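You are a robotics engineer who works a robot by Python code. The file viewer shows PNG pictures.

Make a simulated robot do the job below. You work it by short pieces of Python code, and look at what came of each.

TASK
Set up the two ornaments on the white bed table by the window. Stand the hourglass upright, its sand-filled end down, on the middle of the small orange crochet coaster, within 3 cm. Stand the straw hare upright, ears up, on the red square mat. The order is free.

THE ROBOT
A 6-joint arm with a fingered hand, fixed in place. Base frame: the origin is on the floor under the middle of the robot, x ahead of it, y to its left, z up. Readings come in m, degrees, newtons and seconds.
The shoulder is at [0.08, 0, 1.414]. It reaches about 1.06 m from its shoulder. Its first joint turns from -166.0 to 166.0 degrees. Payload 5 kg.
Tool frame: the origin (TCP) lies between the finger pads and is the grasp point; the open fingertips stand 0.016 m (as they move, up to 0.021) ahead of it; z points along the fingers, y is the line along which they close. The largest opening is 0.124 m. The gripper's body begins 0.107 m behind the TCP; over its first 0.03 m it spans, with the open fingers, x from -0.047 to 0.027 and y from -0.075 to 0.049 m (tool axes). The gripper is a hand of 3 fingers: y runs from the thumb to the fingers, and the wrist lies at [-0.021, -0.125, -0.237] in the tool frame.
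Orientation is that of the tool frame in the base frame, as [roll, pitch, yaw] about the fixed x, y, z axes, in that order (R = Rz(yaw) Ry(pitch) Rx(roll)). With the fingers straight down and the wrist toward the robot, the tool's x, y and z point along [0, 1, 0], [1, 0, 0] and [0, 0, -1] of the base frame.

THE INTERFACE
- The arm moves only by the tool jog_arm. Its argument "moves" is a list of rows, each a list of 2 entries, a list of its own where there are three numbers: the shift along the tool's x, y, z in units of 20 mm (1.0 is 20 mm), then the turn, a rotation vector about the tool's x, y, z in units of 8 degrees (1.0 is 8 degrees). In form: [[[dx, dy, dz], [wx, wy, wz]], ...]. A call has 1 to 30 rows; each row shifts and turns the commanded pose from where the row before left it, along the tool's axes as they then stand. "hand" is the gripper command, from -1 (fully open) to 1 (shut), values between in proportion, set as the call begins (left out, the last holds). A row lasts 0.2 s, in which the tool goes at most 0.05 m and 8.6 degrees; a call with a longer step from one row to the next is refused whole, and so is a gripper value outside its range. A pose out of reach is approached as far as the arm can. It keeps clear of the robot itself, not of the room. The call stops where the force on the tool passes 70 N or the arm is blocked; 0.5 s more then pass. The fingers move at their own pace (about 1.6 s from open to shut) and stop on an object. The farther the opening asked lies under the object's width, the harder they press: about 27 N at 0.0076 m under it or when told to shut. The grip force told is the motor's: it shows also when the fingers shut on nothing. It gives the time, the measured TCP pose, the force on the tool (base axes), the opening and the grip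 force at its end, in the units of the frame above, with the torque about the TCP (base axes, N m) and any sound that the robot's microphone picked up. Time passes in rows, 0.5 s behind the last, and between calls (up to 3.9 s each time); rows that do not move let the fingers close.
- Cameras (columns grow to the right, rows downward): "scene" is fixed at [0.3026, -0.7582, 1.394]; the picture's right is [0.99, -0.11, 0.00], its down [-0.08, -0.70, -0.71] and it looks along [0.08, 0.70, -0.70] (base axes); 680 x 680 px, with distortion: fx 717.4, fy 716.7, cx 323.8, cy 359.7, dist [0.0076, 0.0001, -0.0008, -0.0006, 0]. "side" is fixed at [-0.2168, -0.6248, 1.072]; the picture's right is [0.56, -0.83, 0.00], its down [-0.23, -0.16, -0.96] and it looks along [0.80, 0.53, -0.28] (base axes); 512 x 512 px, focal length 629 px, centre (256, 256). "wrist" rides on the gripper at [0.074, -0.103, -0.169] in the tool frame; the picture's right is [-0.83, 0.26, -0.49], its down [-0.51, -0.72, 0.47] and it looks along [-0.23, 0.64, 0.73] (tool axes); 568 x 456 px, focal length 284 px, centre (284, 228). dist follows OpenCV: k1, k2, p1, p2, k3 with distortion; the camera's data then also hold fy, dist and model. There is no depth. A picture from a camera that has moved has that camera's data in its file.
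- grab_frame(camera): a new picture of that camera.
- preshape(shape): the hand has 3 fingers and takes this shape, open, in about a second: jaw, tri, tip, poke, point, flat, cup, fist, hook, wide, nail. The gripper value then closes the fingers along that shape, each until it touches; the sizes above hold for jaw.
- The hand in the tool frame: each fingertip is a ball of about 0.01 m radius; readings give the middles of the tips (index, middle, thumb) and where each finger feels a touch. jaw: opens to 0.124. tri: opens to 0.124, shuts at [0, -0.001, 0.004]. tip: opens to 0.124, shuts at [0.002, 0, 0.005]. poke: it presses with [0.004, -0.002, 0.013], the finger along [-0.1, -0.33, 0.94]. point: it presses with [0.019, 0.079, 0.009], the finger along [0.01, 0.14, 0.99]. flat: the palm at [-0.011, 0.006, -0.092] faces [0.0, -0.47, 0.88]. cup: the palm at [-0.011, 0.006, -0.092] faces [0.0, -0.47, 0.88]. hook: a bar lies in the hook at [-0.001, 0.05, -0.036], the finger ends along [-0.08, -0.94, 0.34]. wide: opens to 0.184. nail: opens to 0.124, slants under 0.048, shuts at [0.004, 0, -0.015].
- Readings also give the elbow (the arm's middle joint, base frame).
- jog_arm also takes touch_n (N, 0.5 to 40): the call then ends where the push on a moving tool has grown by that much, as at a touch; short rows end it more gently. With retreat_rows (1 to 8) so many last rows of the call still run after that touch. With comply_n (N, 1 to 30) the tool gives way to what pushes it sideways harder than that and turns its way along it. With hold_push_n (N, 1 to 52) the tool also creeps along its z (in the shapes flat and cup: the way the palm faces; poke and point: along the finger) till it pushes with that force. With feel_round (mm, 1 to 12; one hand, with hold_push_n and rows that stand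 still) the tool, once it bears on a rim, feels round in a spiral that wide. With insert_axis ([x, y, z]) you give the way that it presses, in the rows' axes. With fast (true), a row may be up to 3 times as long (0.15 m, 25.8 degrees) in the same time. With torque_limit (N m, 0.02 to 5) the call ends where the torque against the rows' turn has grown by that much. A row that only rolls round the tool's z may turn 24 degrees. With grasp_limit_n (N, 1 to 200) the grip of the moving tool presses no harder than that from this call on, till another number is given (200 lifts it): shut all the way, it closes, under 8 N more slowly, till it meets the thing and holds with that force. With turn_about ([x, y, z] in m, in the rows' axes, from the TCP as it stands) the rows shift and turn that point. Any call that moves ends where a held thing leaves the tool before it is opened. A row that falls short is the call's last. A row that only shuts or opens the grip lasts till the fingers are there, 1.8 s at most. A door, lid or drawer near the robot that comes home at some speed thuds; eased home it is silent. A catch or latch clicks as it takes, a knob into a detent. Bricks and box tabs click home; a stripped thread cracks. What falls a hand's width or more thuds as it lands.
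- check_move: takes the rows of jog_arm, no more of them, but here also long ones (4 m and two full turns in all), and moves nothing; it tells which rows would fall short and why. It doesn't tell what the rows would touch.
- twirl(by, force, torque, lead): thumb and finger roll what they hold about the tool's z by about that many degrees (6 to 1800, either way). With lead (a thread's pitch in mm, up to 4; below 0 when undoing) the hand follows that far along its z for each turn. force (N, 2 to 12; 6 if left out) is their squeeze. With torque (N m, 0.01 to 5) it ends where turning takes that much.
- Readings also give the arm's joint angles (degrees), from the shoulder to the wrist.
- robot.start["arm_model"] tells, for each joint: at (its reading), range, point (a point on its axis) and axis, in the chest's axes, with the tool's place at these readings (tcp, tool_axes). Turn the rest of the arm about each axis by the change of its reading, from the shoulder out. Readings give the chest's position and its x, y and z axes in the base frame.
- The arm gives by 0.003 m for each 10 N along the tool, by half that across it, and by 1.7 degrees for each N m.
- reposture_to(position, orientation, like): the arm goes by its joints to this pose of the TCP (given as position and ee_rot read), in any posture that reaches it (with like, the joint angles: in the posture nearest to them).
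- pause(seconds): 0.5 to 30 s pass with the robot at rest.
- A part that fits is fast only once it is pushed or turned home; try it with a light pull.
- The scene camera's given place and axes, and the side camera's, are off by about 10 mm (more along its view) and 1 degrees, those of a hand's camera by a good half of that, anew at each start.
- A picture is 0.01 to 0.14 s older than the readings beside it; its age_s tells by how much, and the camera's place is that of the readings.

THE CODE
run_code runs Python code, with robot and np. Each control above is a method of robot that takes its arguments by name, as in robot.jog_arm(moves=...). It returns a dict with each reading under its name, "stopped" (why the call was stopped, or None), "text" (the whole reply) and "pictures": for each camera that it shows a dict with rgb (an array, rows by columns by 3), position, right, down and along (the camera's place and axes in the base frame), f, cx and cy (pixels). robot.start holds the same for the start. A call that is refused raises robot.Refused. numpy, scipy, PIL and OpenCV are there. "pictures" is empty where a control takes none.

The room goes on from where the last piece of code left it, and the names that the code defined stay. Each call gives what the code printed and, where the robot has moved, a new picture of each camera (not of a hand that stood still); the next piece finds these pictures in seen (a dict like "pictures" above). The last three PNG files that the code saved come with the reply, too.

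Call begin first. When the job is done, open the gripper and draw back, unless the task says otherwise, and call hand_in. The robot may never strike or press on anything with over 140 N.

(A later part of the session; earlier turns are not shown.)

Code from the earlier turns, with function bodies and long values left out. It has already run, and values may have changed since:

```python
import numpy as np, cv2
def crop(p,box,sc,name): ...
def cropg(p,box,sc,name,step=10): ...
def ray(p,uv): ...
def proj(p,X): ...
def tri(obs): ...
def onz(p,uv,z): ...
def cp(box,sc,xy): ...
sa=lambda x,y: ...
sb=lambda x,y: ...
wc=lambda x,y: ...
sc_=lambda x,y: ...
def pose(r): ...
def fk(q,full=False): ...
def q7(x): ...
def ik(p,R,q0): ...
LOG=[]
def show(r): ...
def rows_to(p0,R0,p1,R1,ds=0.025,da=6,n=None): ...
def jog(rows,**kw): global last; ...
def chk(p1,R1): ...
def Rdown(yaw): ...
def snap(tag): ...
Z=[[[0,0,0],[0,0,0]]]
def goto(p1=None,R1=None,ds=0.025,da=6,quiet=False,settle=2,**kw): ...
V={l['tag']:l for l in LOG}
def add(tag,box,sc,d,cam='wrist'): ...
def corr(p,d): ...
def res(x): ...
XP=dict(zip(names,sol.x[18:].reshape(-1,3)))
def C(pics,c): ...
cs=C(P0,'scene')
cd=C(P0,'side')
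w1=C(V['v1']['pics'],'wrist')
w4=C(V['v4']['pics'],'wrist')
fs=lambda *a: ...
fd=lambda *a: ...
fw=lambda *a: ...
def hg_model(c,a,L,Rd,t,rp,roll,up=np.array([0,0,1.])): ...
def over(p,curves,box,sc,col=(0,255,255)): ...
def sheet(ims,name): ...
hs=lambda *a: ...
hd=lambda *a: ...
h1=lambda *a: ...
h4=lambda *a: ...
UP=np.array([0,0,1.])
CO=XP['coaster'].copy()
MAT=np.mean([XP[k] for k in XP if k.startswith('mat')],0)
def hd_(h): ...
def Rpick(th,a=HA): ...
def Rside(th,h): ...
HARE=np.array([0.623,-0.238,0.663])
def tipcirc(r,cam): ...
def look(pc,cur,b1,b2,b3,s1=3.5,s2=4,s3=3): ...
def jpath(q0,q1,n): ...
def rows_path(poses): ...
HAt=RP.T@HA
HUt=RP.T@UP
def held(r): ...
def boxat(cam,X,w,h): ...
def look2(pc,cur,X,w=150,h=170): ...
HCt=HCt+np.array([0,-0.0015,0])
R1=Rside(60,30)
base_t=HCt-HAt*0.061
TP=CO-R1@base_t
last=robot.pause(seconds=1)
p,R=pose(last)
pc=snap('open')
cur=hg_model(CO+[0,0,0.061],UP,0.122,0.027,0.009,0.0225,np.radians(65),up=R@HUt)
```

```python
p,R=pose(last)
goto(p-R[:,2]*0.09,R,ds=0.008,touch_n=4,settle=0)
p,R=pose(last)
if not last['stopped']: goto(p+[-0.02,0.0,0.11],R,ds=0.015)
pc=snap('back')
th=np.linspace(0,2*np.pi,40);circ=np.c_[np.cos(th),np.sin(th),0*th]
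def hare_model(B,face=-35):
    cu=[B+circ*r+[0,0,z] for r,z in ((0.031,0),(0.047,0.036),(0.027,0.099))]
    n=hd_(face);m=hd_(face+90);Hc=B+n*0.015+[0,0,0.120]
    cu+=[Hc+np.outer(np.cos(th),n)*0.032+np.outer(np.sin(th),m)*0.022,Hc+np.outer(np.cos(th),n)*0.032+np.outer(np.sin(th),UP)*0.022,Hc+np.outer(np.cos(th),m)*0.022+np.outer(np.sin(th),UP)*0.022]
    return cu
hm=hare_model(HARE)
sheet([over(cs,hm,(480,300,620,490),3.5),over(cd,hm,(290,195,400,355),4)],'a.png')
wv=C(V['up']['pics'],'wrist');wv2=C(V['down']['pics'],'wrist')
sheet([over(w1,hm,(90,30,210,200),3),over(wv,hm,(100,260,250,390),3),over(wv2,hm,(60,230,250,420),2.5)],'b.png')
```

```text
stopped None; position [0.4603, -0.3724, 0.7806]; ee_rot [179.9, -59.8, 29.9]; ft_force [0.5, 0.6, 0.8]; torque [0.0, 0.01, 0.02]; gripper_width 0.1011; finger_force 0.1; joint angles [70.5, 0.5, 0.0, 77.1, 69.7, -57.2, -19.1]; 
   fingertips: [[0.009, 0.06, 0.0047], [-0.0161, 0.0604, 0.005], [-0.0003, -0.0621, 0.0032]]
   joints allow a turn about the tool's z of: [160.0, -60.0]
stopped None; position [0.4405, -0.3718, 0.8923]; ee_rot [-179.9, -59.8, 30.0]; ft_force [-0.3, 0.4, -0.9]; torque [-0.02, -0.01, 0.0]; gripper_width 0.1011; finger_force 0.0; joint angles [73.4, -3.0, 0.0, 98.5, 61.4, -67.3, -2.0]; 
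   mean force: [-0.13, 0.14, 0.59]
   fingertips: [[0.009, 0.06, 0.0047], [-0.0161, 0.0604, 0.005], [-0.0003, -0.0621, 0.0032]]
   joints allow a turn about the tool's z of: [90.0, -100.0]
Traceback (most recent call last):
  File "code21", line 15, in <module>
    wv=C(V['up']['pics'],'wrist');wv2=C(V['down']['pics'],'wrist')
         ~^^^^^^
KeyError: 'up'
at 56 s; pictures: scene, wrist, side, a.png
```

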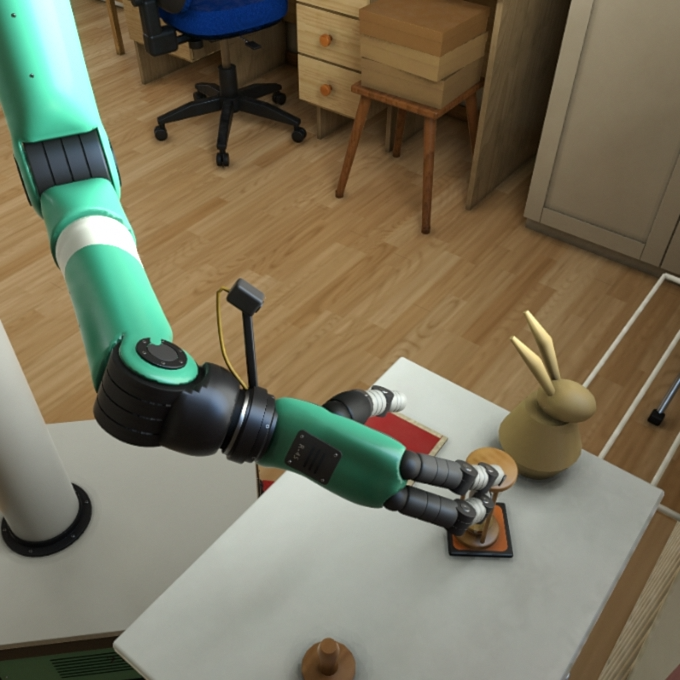

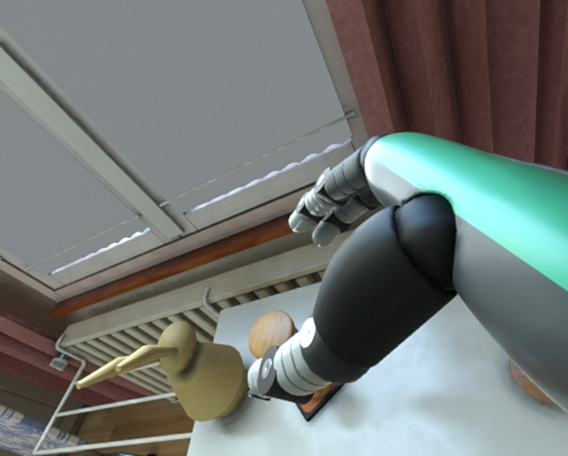

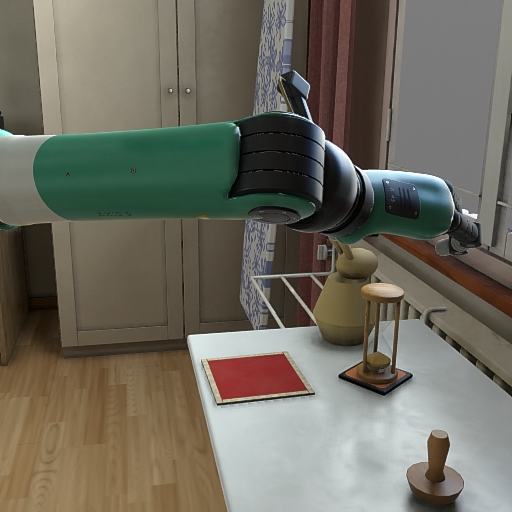

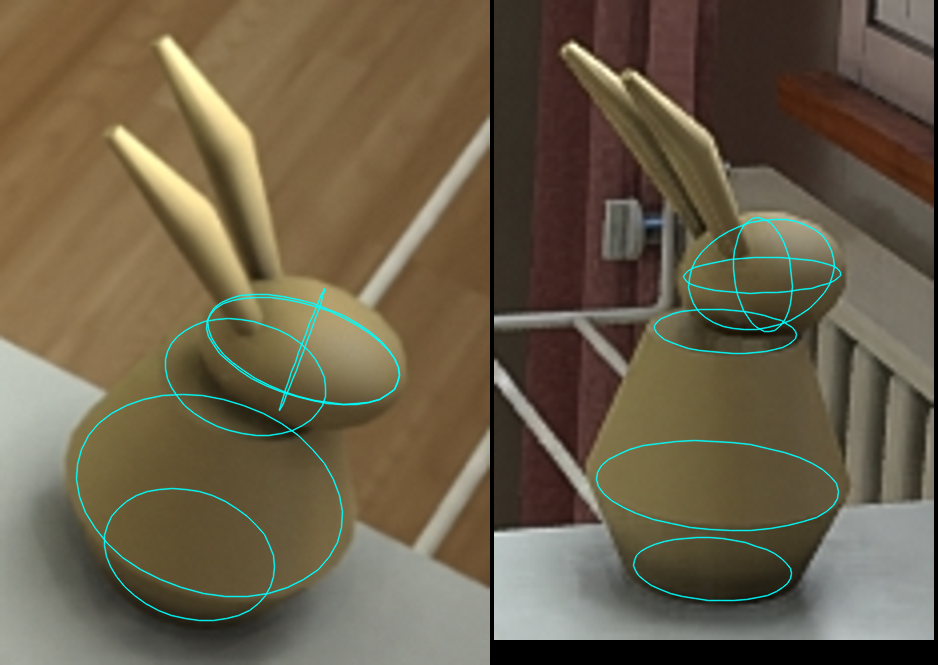

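```python
V={l['tag']:l for l in LOG}
HARE=np.array([0.6235,-0.238,0.663])
def hare_model(B,face=-35):
    cu=[B+circ*r+[0,0,z] for r,z in ((0.035,0),(0.051,0.036),(0.031,0.099))]
    n=hd_(face);m=hd_(face+90);Hc=B+n*0.015+[0,0,0.120]
    cu+=[Hc+np.outer(np.cos(th),n)*0.034+np.outer(np.sin(th),m)*0.025,Hc+np.outer(np.cos(th),n)*0.034+np.outer(np.sin(th),UP)*0.025,Hc+np.outer(np.cos(th),m)*0.025+np.outer(np.sin(th),UP)*0.025]
    return cu
hm=hare_model(HARE)
sheet([over(cs,hm,(480,300,620,490),3.5),over(cd,hm,(290,195,400,355),4)],'a.png')
wv=C(V['up']['pics'],'wrist');wv2=C(V['down']['pics'],'wrist')
sheet([over(w1,hm,(90,30,210,200),3),over(wv,hm,(100,260,250,390),3),over(wv2,hm,(60,230,250,420),2.5)],'b.png')
for t_ in (30,45,55):
  for h in (-35,-20,-5,10):
    for nm,pp in (('hare',HARE+[0,0,.05]),('mat',MAT+[0,0,.05])):
        q2,e=ik(pp,Rside(t_,h),[20,-10,0,90,-40,-50,110]);J=fk(q2,True)[2];print(nm,t_,h,q2.round(0),round(e,4),J[3],J[5],J[6])
print('column',[onz(cs,(45,520),z) for z in (0.3,0.4,0.5)])
```

```text
hare 30 -35 [  7.  17.   0.  61. -47. -78. 139.] 0.0 [ 0.2344 -0.0172  1.0265] [ 0.5828 -0.057   0.908 ] [ 0.5814 -0.1076  0.8595]
mat 30 -35 [  3. -12.   0.  95. -47. -83. 138.] 0.0 [0.0292 0.0033 0.9992] [ 0.3881 -0.0164  0.9105] [ 0.3867 -0.067   0.8621]
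hare 30 -20 [  9.  10.   0.  70. -46. -67. 125.] 0.0 [ 0.1862 -0.0168  1.0105] [ 0.5373 -0.0737  0.908 ] [ 0.5491 -0.1229  0.8595]
mat 30 -20 [  7. -18.   0.  99. -46. -69. 126.] 0.0 [-0.012   0.0123  1.0064] [ 0.3426 -0.0331  0.9105] [ 0.3544 -0.0823  0.8621]
hare 30 -5 [ 14.   5.   0.  77. -41. -54. 108.] 0.0 [ 0.1501 -0.0167  1.0026] [ 0.4977 -0.1017  0.908 ] [ 0.5218 -0.1461  0.8595]
mat 30 -5 [ 15. -23.   0. 102. -41. -52. 108.] 0.0 [-0.0394  0.0333  1.0147] [ 0.303  -0.0611  0.9106] [ 0.3271 -0.1055  0.8621]
hare 30 10 [ 20.   2.   0.  80. -29. -42.  85.] 0.0 [ 0.1292 -0.0174  0.9995] [ 0.4667 -0.1389  0.908 ] [ 0.5015 -0.1755  0.8595]
mat 30 10 [ 27. -25.   0. 104. -23. -37.  77.] 0.0 [-0.0428  0.0632  1.0193] [ 0.272  -0.0983  0.9106] [ 0.3068 -0.135   0.8621]
hare 45 -35 [  4.  13.   0.  60. -59. -70. 158.] 0.0 [ 0.208  -0.0081  1.0166] [ 0.5453 -0.0307  0.8658] [ 0.5534 -0.088   0.8262]
mat 45 -35 [ -2. -16.   0.  90. -58. -76. 158.] 0.0 [ 0.0058 -0.0019  1.0027] [0.3506 0.0099 0.8684] [ 0.3587 -0.0474  0.8288]
hare 45 -20 [  8.   5.   0.  69. -59. -56. 145.] 0.0 [ 0.1539 -0.01    1.003 ] [ 0.4943 -0.0581  0.8658] [ 0.517  -0.1112  0.8262]
mat 45 -20 [  5. -22.   0.  95. -60. -58. 148.] 0.0 [-0.0398  0.0103  1.0136] [ 0.2996 -0.0175  0.8684] [ 0.3223 -0.0706  0.8288]
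hare 45 -5 [ 15.   0.   0.  75. -53. -39. 128.] 0.0 [ 0.1178 -0.0096  0.9981] [ 0.4521 -0.0976  0.8658] [ 0.4878 -0.1431  0.8262]
mat 45 -5 [ 18. -26.   0.  98. -56. -34. 130.] 0.0 [-0.0623  0.0464  1.0236] [ 0.2574 -0.0571  0.8684] [ 0.2931 -0.1025  0.8288]
hare 45 10 [ 23.  -2.   0.  77. -29. -23.  94.] 0.0 [ 0.1037 -0.0099  0.997 ] [ 0.4216 -0.1468  0.8658] [ 0.4678 -0.1815  0.8262]
mat 45 10 [ 36. -27.   0.  98.  -3. -15.  62.] 0.0 [-0.0448  0.0903  1.0252] [ 0.2269 -0.1063  0.8684] [ 0.2731 -0.1409  0.8288]
hare 55 -35 [  2.  12.   0.  55. -69. -67. 172.] 0.0085 [ 0.2034 -0.0046  1.0151] [ 0.5257 -0.0181  0.8335] [ 0.539  -0.0787  0.8011]
mat 55 -35 [ -5. -16.   0.  86. -66. -74. 172.] 0.0121 [ 0.0023 -0.006   1.0033] [0.3316 0.0223 0.8368] [ 0.3448 -0.0383  0.8042]
hare 55 -20 [  7.   4.   0.  65. -72. -50. 163.] 0.0 [ 0.1458 -0.008   1.0016] [ 0.472  -0.0499  0.8317] [ 0.5005 -0.1052  0.7996]
mat 55 -20 [  3. -23.   0.  90. -72. -54. 167.] 0.0 [-0.0453  0.0068  1.0152] [ 0.2773 -0.0093  0.8343] [ 0.3058 -0.0647  0.8022]
hare 55 -5 [ 15.  -1.   0.  71. -71. -30. 151.] 0.0 [ 0.1093 -0.0077  0.9973] [ 0.4284 -0.0956  0.8317] [ 0.4704 -0.1416  0.7996]
mat 55 -5 [ 20. -27.   0.  92. -78. -25. 158.] 0.0 [-0.0647  0.0523  1.0252] [ 0.2337 -0.055   0.8343] [ 0.2757 -0.101   0.8022]
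hare 55 10 [ 25.  -2.   0.  72. -42. -10. 112.] 0.0 [ 0.0989 -0.0088  0.9967] [ 0.3982 -0.1509  0.8317] [ 0.4506 -0.1845  0.7996]
mat 55 10 [  42.  -27.    0.   92. -109.    9.  172.] 0.0001 [-0.0334  0.1011  1.0244] [ 0.2035 -0.1103  0.8342] [ 0.2559 -0.1439  0.8021]
column [array([-0.1374, -0.0018,  0.3   ]), array([-0.0988, -0.0722,  0.4   ]), array([-0.0602, -0.1425,  0.5   ])]
at 56 s; pictures: a.png, b.png
```

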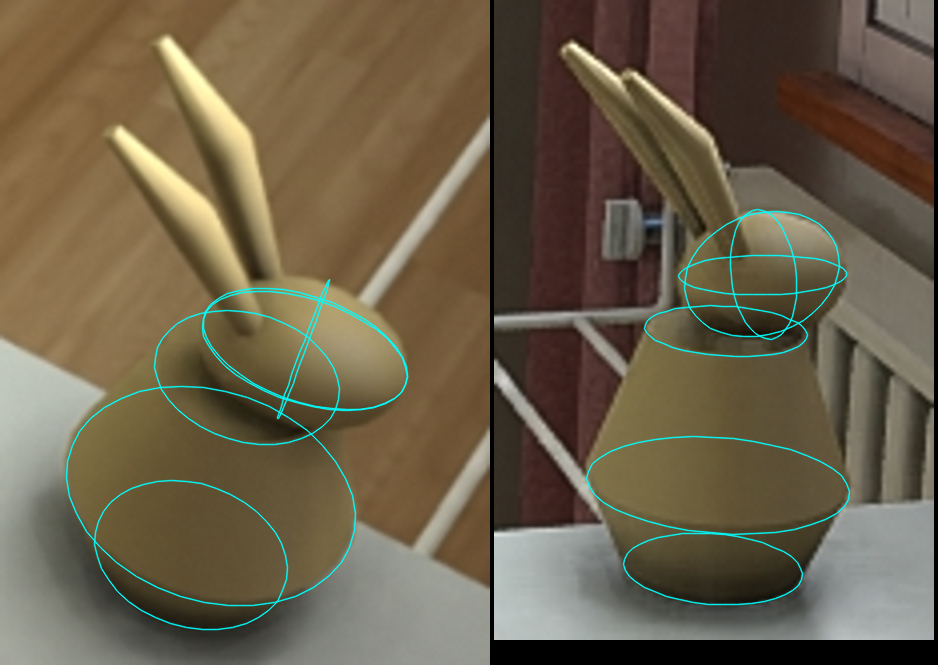

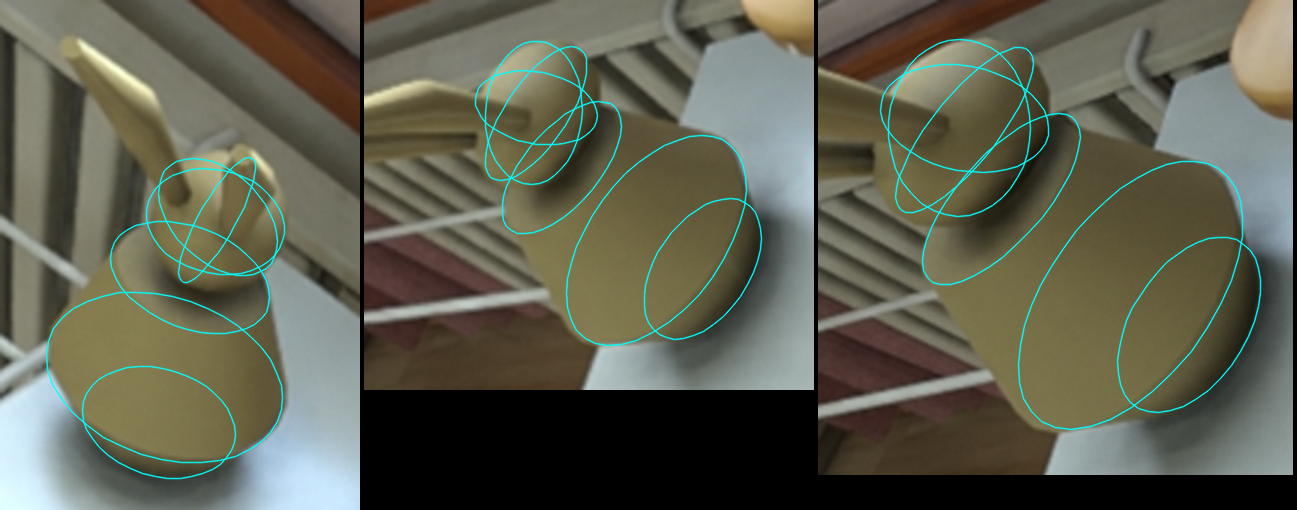

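```python
print('rack corner',tri([(w1,h1(190,461)),(w4,h4(293,445))]))
RH=Rside(45,-38)
GH=HARE+[0,0,0.039]+hd_(-38)*0.003
PRE=GH-RH[:,2]*0.28
q0=np.array(last['joint angles']);p0,R0=pose(last)
q1,e=ik(PRE,RH,[5,-10,0,100,-50,-80,130]);print(PRE,q1,e)
for d in (0.2,0.1,0): print(d,ik(GH-RH[:,2]*d,RH,q1))
print('mat',ik(MAT+[0,0,0.039],RH,q1))
N=45
jp=jpath(q0,q1,N)
poses=[(p0+(PRE-p0)*t+np.array([-0.01,0,0.035])*np.sin(np.pi*t),Rj) for t,(pj,Rj) in zip(np.linspace(0,1,N+1),jp)]
poses[0]=(p0,R0);q=q0
for i,(pp,RR) in enumerate(poses):
    q,e=ik(pp,RR,q)
    if i%5==0:
        T=pp+np.array([[0,.09,0],[0,-.08,0],[0.074,-0.103,-0.169]])@RR.T
        print(i,pp,q.round(0),round(e,4),'ear dist',min(np.linalg.norm(T-XP[k],axis=1).min() for k in('ear1','ear2')).round(3),'minz',T[:,2].min().round(3),fk(q,True)[2][3])
rows=rows_path(poses);print(max(np.linalg.norm(r[1])*8 for r in rows))
print(robot.check_move(moves=rows[:30])['text'])
```

```text
rack corner (array([ 0.6962, -0.1381,  0.551 ]), [0.0003, 0.0003])
[ 0.4698 -0.118   0.9   ] [ -15.9661   -9.5268    0.      114.3177  -57.9958 -107.0653  142.4507] 2.5988544239443596e-14
0.2 (array([ -8.9111,  -5.139 ,   0.    , 101.3027, -55.9868, -96.5449, 145.9615]), np.float64(5.996667438002672e-12))
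0.1 (array([ -1.9144,   3.026 ,   0.    ,  81.4063, -55.9148, -84.1664, 151.7328]), np.float64(6.037710887977617e-10))
0 (array([  3.5056,  15.84  ,   0.    ,  53.0063, -59.4391, -71.3316, 162.2834]), np.float64(7.172280413890945e-10))
mat (array([ -2.6488, -13.5637,   0.    ,  87.    , -57.2198, -78.6968, 161.411 ]), np.float64(2.6152610344717943e-10))
0 [ 0.4405 -0.3718  0.8923] [ 73.  -3.   0.  98.  61. -67.  -2.] 0.0 ear dist 0.18 minz 0.892 [ 0.0847 -0.0177  0.9966]
5 [ 0.4403 -0.3436  0.9051] [ 70.   0.   0. 104.  49. -82.  16.] 0.0 ear dist 0.18 minz 0.882 [ 0.093  -0.0375  0.9981]
10 [ 0.4406 -0.3154  0.9165] [ 65.   3.   0. 110.  38. -94.  30.] 0.0 ear dist 0.178 minz 0.875 [ 0.1042 -0.0524  1.0003]
15 [ 0.4416 -0.2872  0.9252] [  57.    4.    0.  115.   26. -105.   42.] 0.0 ear dist 0.161 minz 0.873 [ 0.1164 -0.0577  1.0019]
20 [ 0.4437 -0.259   0.9302] [  48.    4.    0.  120.   13. -112.   53.] 0.0 ear dist 0.153 minz 0.878 [ 0.1256 -0.0515  1.002 ]
25 [ 0.447  -0.2308  0.931 ] [  37.    3.    0.  125.   -2. -115.   64.] 0.0016 ear dist 0.149 minz 0.887 [ 0.1257 -0.0347  1.0003]
30 [ 0.4514 -0.2026  0.9277] [  24.   -0.    0.  127.  -18. -115.   77.] 0.0 ear dist 0.148 minz 0.898 [ 0.1128 -0.0146  0.9978]
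35 [ 0.4569 -0.1744  0.9208] [  10.   -4.    0.  127.  -33. -112.   94.] 0.0 ear dist 0.144 minz 0.906 [ 0.0874 -0.0009  0.9962]
40 [ 0.4632 -0.1462  0.9111] [  -4.   -8.    0.  123.  -47. -109.  117.] 0.0 ear dist 0.143 minz 0.908 [ 0.062  -0.0005  0.9965]
45 [ 0.4698 -0.118   0.9   ] [ -16.  -10.    0.  114.  -58. -107.  142.] 0.0 ear dist 0.15 minz 0.9 [ 0.0507 -0.0076  0.9972]
3.862081703594372
every row is in reach
fingertips at the last pose, as now bent (base frame): [[0.445, -0.259, 0.903], [0.422, -0.251, 0.899], [0.468, -0.145, 0.944]]
at 56 s; pictures: scene, wrist, side
```

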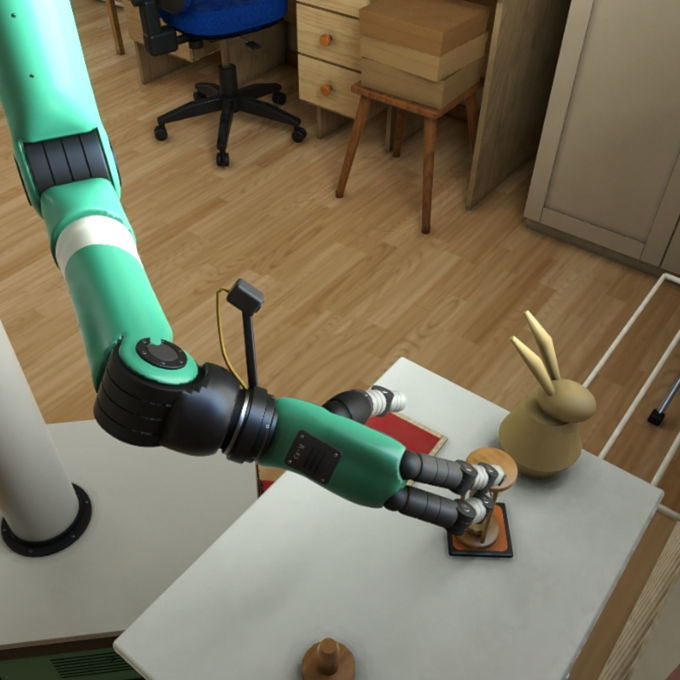

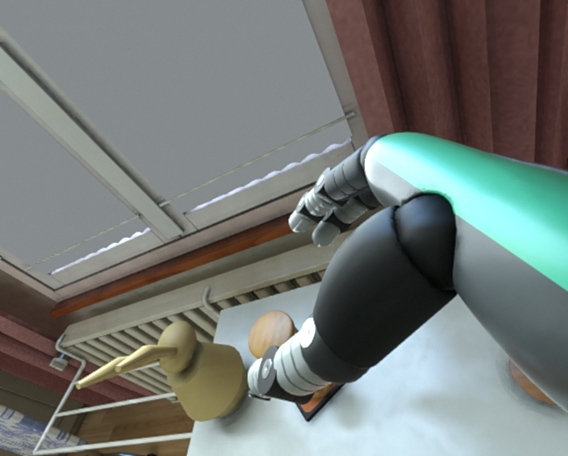

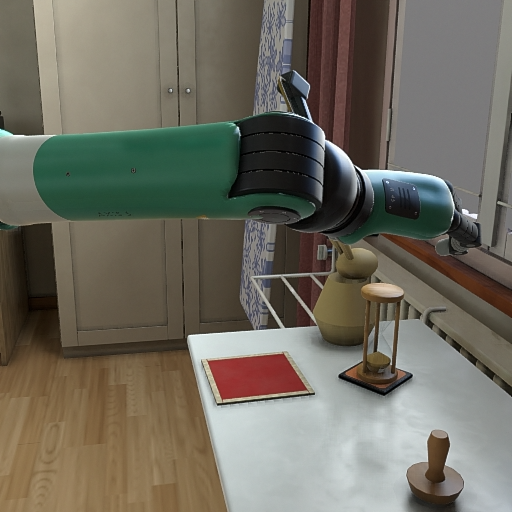

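```python
poses=[(p0+(PRE-p0)*t+np.array([-0.04,0,0.012])*np.sin(np.pi*t),Rj) for t,(pj,Rj) in zip(np.linspace(0,1,N+1),jp)]
poses[0]=(p0,R0);q=q0;Q=[]
for pp,RR in poses:
    q,e=ik(pp,RR,q);Q.append(np.r_[q,e])
Q=np.array(Q);print(Q.min(0),Q.max(0))
assert Q[:,7].max()<1e-3 and Q[:,5].min()>-112
rows=rows_path(poses)
show(jog(rows+Z*2,hand=-1))
pc=snap('hpre')
```

```text
[ -15.9661   -9.8126    0.       98.4889  -57.9958 -111.7165   -1.8614    0.    ] [ 73.2924   1.3682   0.     128.721   61.3795 -67.4352 142.4507   0.    ]
stopped None; position [0.4692, -0.1174, 0.8983]; ee_rot [-180.0, -45.2, -37.8]; ft_force [0.0, 0.1, 0.6]; torque [-0.01, -0.02, 0.03]; gripper_width 0.1223; finger_force 0.0; joint angles [-16.3, -10.0, 0.0, 114.4, -58.0, -106.9, 142.9]; 
   mean force: [-0.03, 0.75, -0.32]
   fingertips: [[0.0083, 0.071, 0.0039], [-0.0163, 0.0717, 0.0049], [0.0002, -0.0721, 0.0022]]
   joints allow a turn about the tool's z of: [30.0, -30.0]
at 66 s; pictures: scene, wrist, side
```

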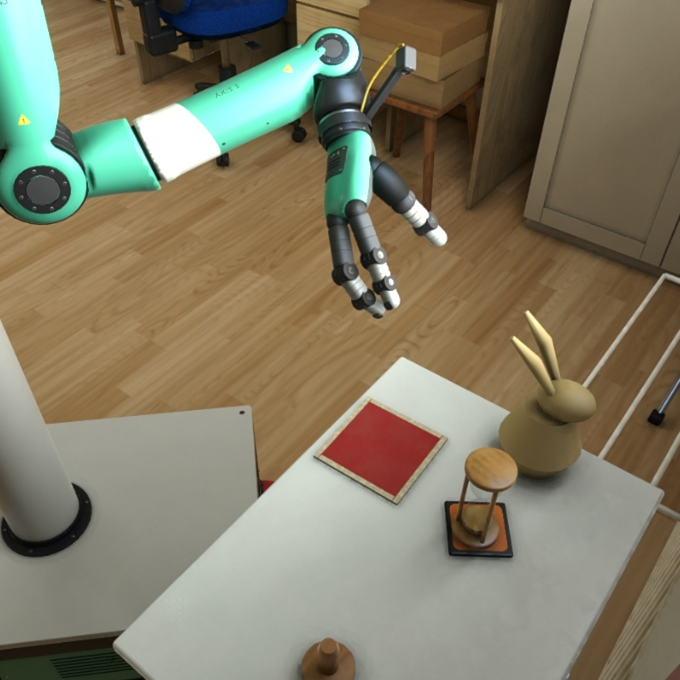

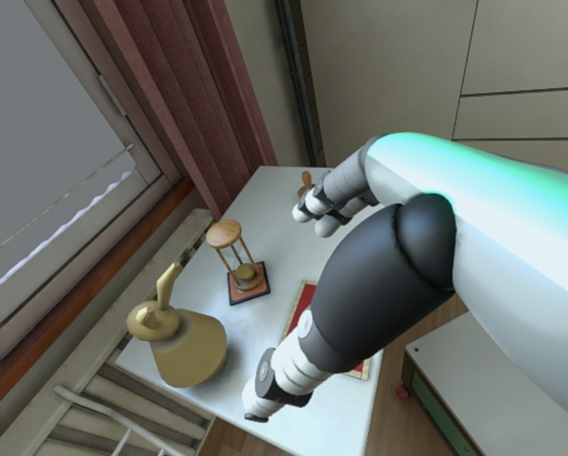

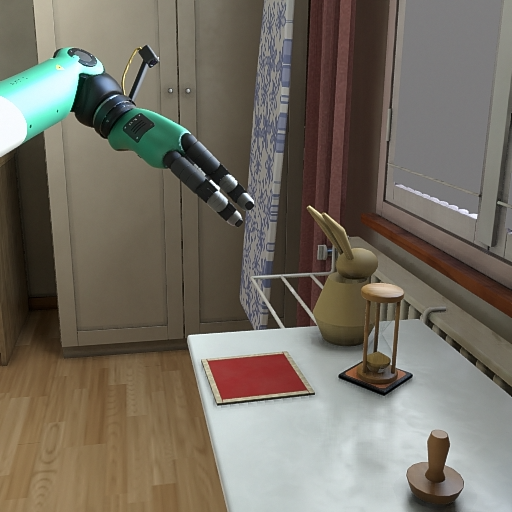

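```python
goto(GH-RH[:,2]*0.15,RH,ds=0.015,settle=1,quiet=True)
goto(GH-RH[:,2]*0.07,RH,ds=0.008,touch_n=3)
pc=snap('hnear')
HG=np.array([0.5200,-0.3360,0.669])
hgm=hg_model(HG+[0,0,0.061],UP,0.122,0.027,0.009,0.0225,0,up=hd_(0))[:4]
def lookh(pc,cur):
    a_,b_,c_=C(pc,'scene'),C(pc,'side'),C(pc,'wrist')
    sheet([over(a_,cur+tipcirc(last,a_),(420,300,620,560),3),over(b_,cur+tipcirc(last,b_),(250,195,420,400),3.5)],'a.png')
    sheet([over(c_,cur+tipcirc(last,c_),(30,100,400,456),2.6)],'b.png')
lookh(pc,hm+hgm)
```

```text
stopped None; position [0.5867, -0.2055, 0.7512]; ee_rot [180.0, -45.1, -38.3]; ft_force [-0.3, -0.3, -0.9]; torque [0.0, -0.01, -0.05]; gripper_width 0.1223; finger_force 0.1; joint angles [-0.8, 6.0, 0.0, 74.5, -56.4, -81.2, 154.6]; 
   mean force: [0.27, 0.04, -0.24]
   fingertips: [[0.0083, 0.071, 0.0039], [-0.0163, 0.0717, 0.0049], [0.0002, -0.0721, 0.0022]]
   joints allow a turn about the tool's z of: [30.0, -100.0]
at 72 s; pictures: scene, wrist, side, a.png, b.png
```

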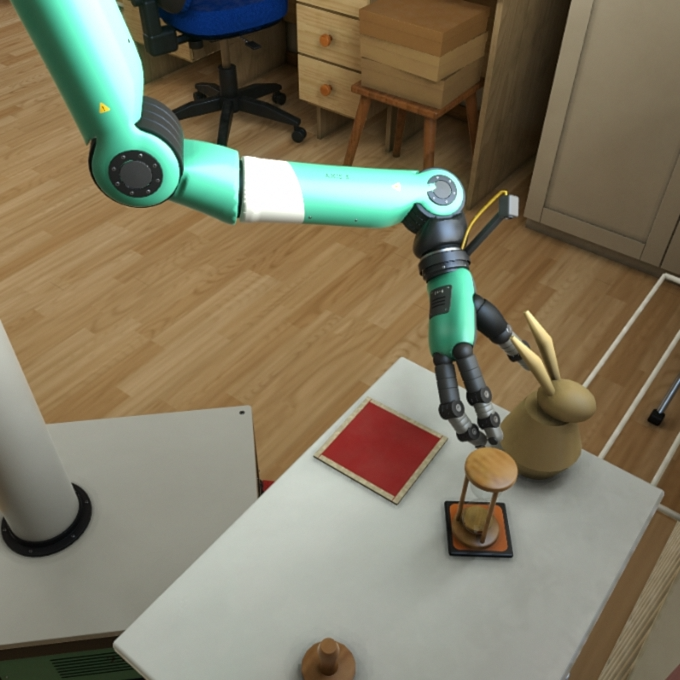

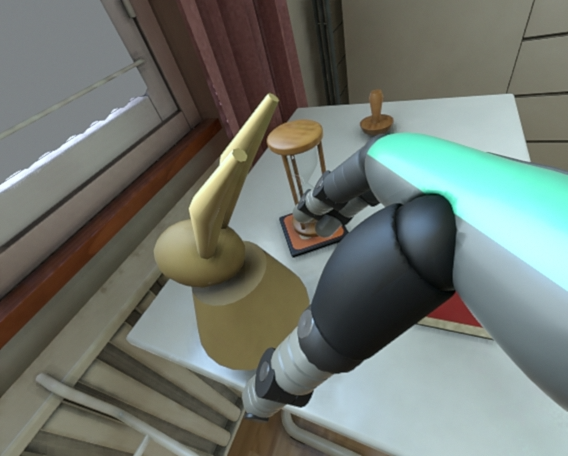

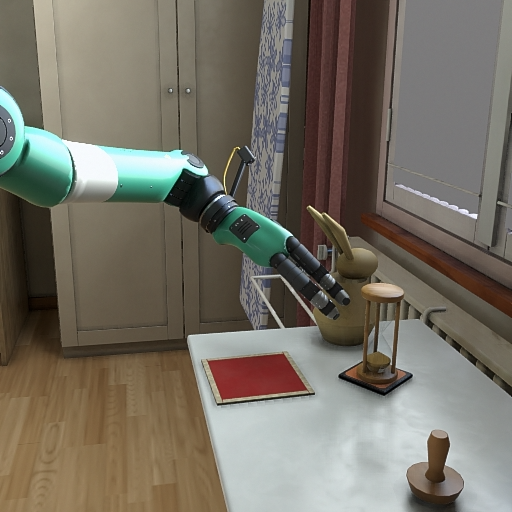

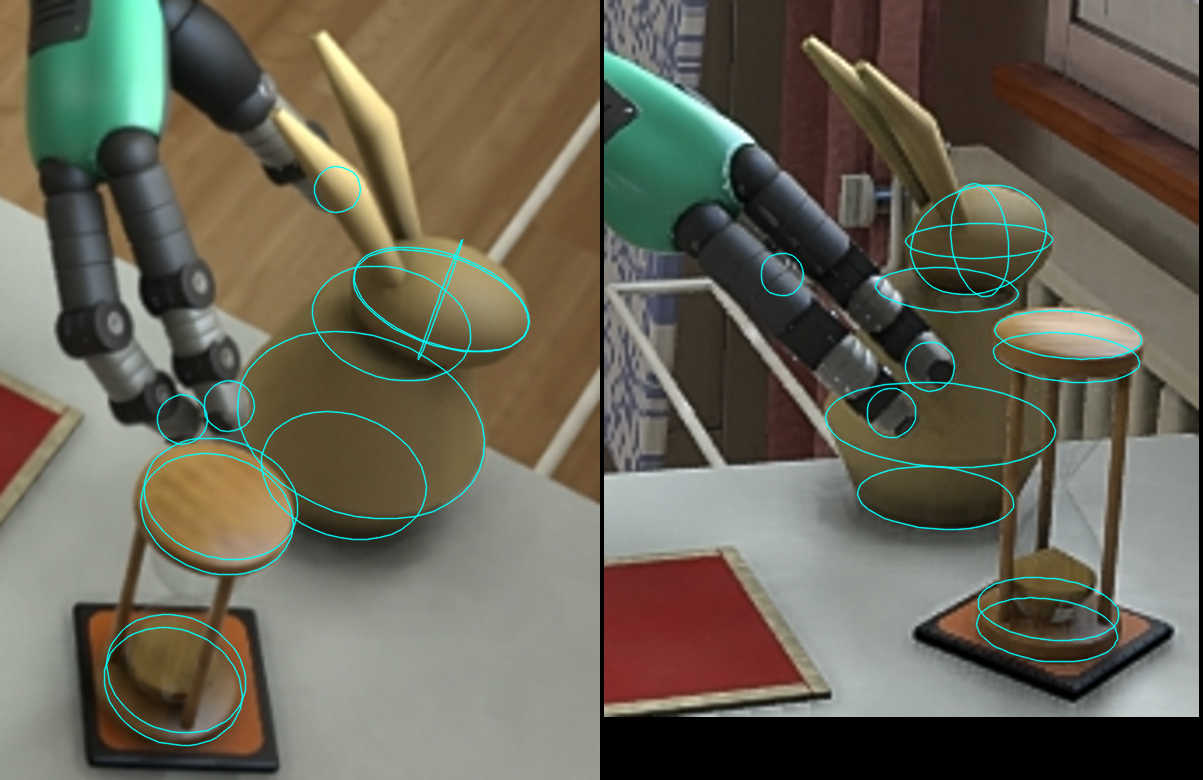

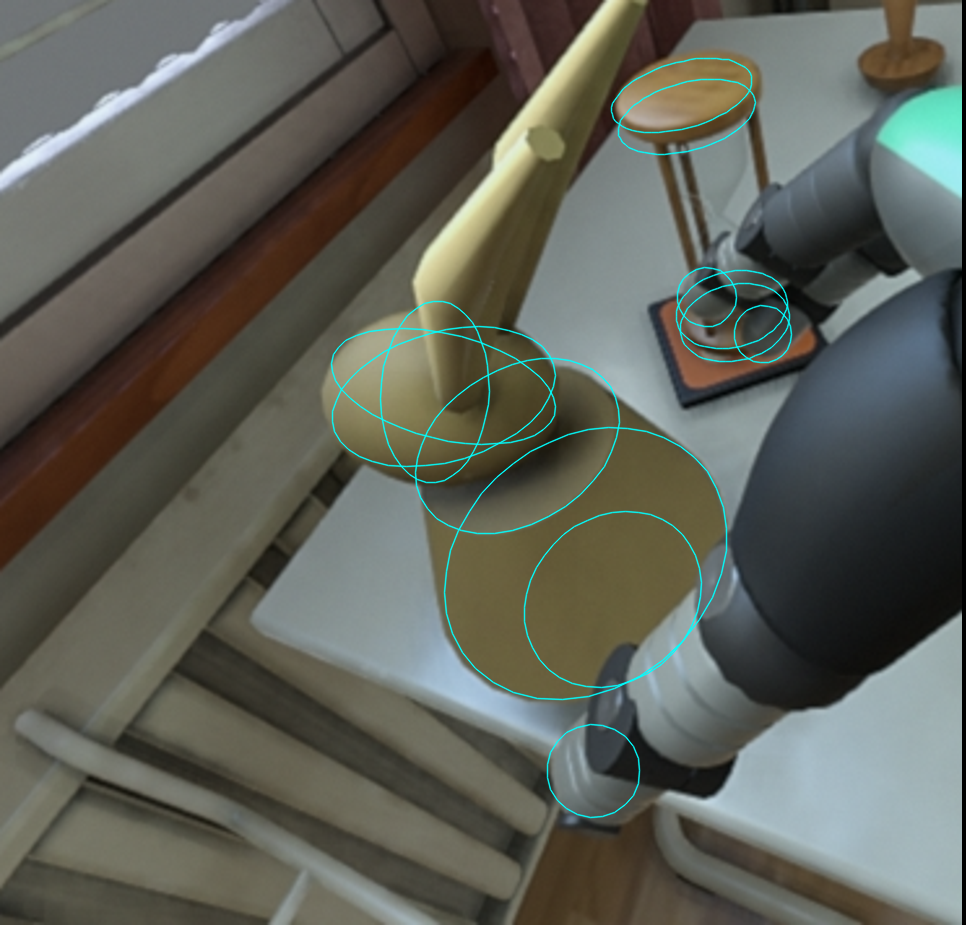

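```python
goto(GH,RH,ds=0.005,touch_n=2.5)
pc=snap('hat')
p,R=pose(last);print(R.T@(HARE+[0,0,0.036]-p), p+np.array(last['fingertips'])@R.T)
lookh(pc,hm[:3])
```

```text
stopped None; position [0.6255, -0.2415, 0.7029]; ee_rot [179.8, -44.6, -37.6]; ft_force [0.2, 0.4, -0.4]; torque [0.0, -0.02, 0.04]; gripper_width 0.1223; finger_force 0.0; joint angles [3.7, 15.6, 0.0, 53.5, -59.3, -71.3, 161.5]; 
   mean force: [0.3, -0.29, 0.14]
   fingertips: [[0.0083, 0.071, 0.0039], [-0.0163, 0.0717, 0.0049], [0.0002, -0.0721, 0.0022]]
   joints allow a turn about the tool's z of: [30.0, -100.0]
[-0.0054 -0.0016  0.0002] [[ 0.5889 -0.3029  0.7061]
 [ 0.5751 -0.2932  0.6881]
 [ 0.671  -0.1855  0.7013]]
at 75 s; pictures: scene, wrist, side, a.png, b.png
```

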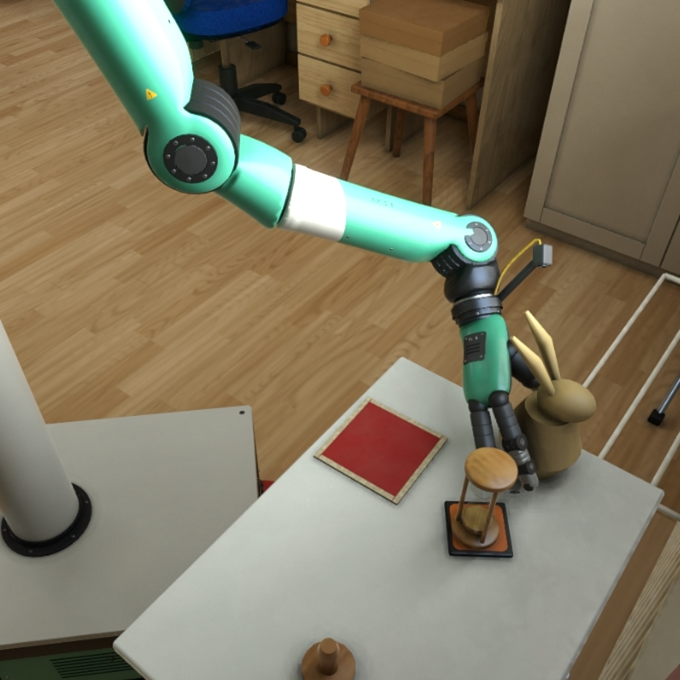

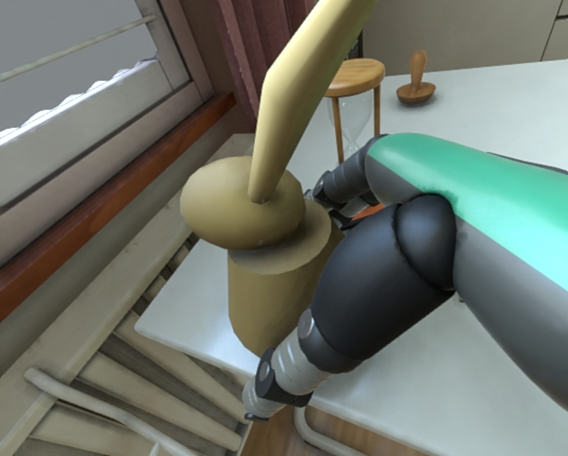

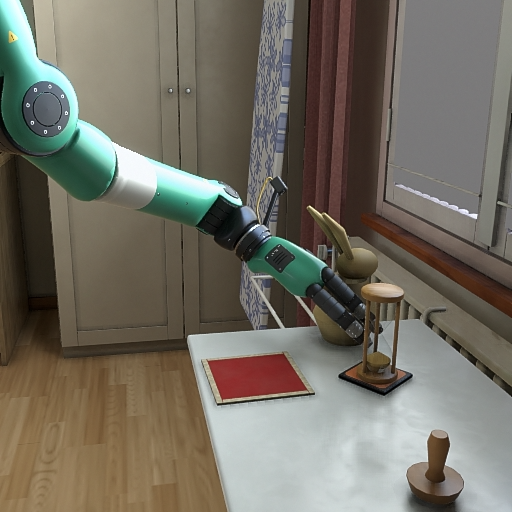

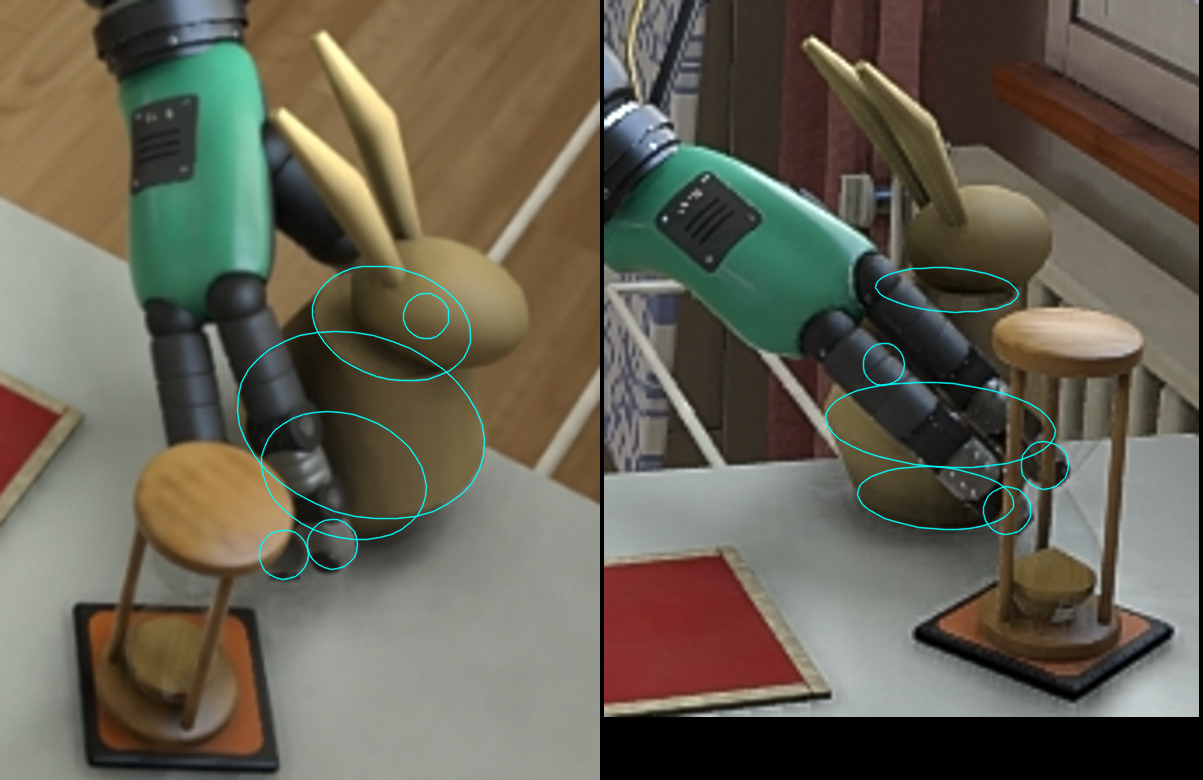

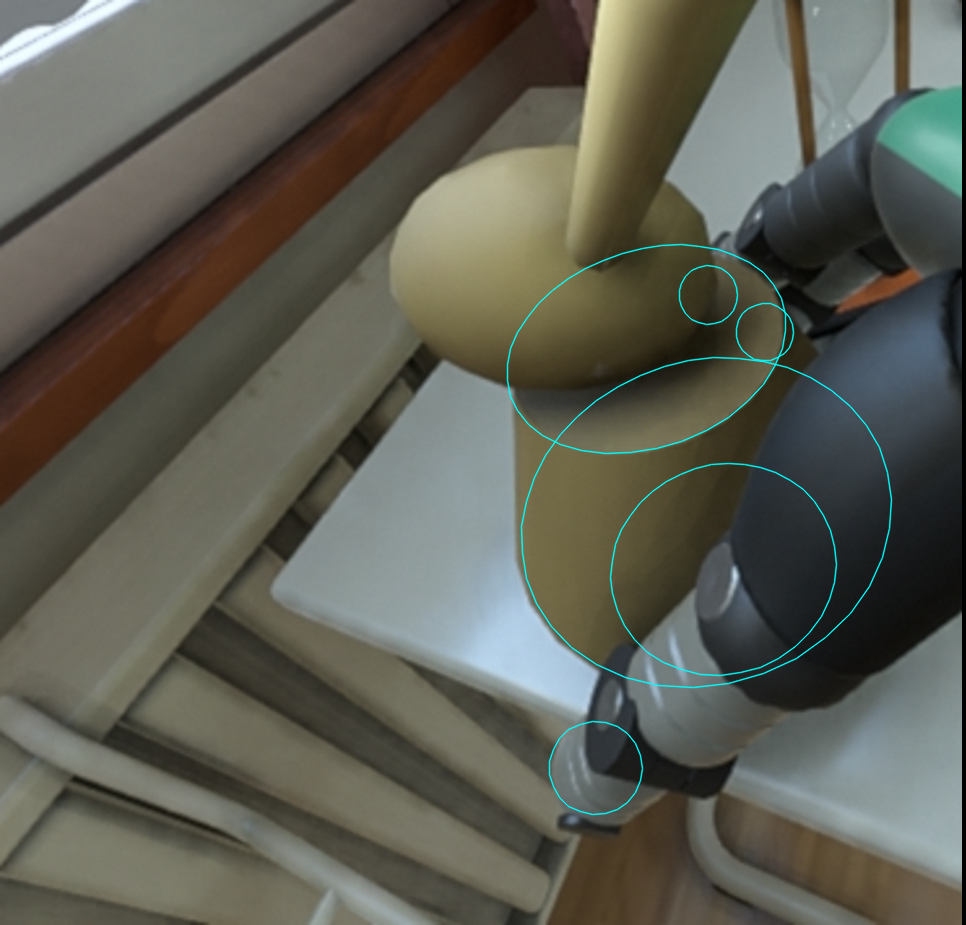

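```python
p,R=pose(last)
goto(p+[0,0,-0.002]-R[:,1]*0.001+hd_(-38)*0.001,R,ds=0.002,quiet=True)
show(jog(Z*3,hand=-0.8,grasp_limit_n=7))
show(jog(Z*8,hand=1,grasp_limit_n=7))
show(jog(Z*3,hand=1,grasp_limit_n=11))
pc=snap('hgrip')
p,R=pose(last);HB_t=R.T@(HARE-p);UP_t=R.T@UP;RG=R.copy();PG=p.copy()
lookh(pc,hm[:3])
```

```text
stopped None; position [0.6262, -0.2411, 0.702]; ee_rot [179.8, -44.6, -37.6]; ft_force [-0.1, -0.1, -0.1]; torque [-0.02, -0.03, 0.01]; gripper_width 0.111; finger_force 0.1; joint angles [3.6, 15.9, 0.0, 52.8, -59.3, -71.2, 161.9]; 
   mean force: [-0.18, 0.15, 0.16]
   fingertips: [[0.0083, 0.0656, 0.0056], [-0.0166, 0.0661, 0.0052], [0.0, -0.0669, 0.0033]]
   joints allow a turn about the tool's z of: [30.0, -100.0]
stopped None; position [0.6262, -0.2411, 0.7017]; ee_rot [179.8, -44.6, -37.6]; ft_force [0.5, 0.6, -0.1]; torque [-0.03, 0.04, 0.01]; gripper_width 0.0946; finger_force 6.9; joint angles [3.6, 15.9, 0.0, 52.7, -59.4, -71.1, 161.9]; 
   mean force: [0.08, 0.05, 0.16]
   fingertips: [[0.0085, 0.06, 0.0054], [-0.0154, 0.0565, 0.0055], [0.0007, -0.0577, 0.0043]]
   touch: [[0.0073, 0.0525, 0.0042], [-0.0126, 0.0486, 0.0034], [-0.0002, -0.0486, -0.0012]]
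   joints allow a turn about the tool's z of: [30.0, -100.0]
stopped None; position [0.6262, -0.2412, 0.7018]; ee_rot [179.6, -44.6, -37.5]; ft_force [0.0, 0.0, 0.0]; torque [-0.02, 0.01, 0.02]; gripper_width 0.0949; finger_force 10.7; joint angles [3.6, 16.0, 0.0, 52.7, -59.4, -71.1, 161.9]; 
   mean force: [0.16, 0.17, 0.1]
   fingertips: [[0.0085, 0.06, 0.0054], [-0.0161, 0.0556, 0.0048], [0.0007, -0.0577, 0.0043]]
   touch: [[0.006, 0.0518, 0.0049], [-0.0135, 0.0479, 0.0024], [0.0, -0.0489, -0.0024]]
   joints allow a turn about the tool's z of: [30.0, -100.0]
at 80 s; pictures: scene, wrist, side, a.png, b.png
```

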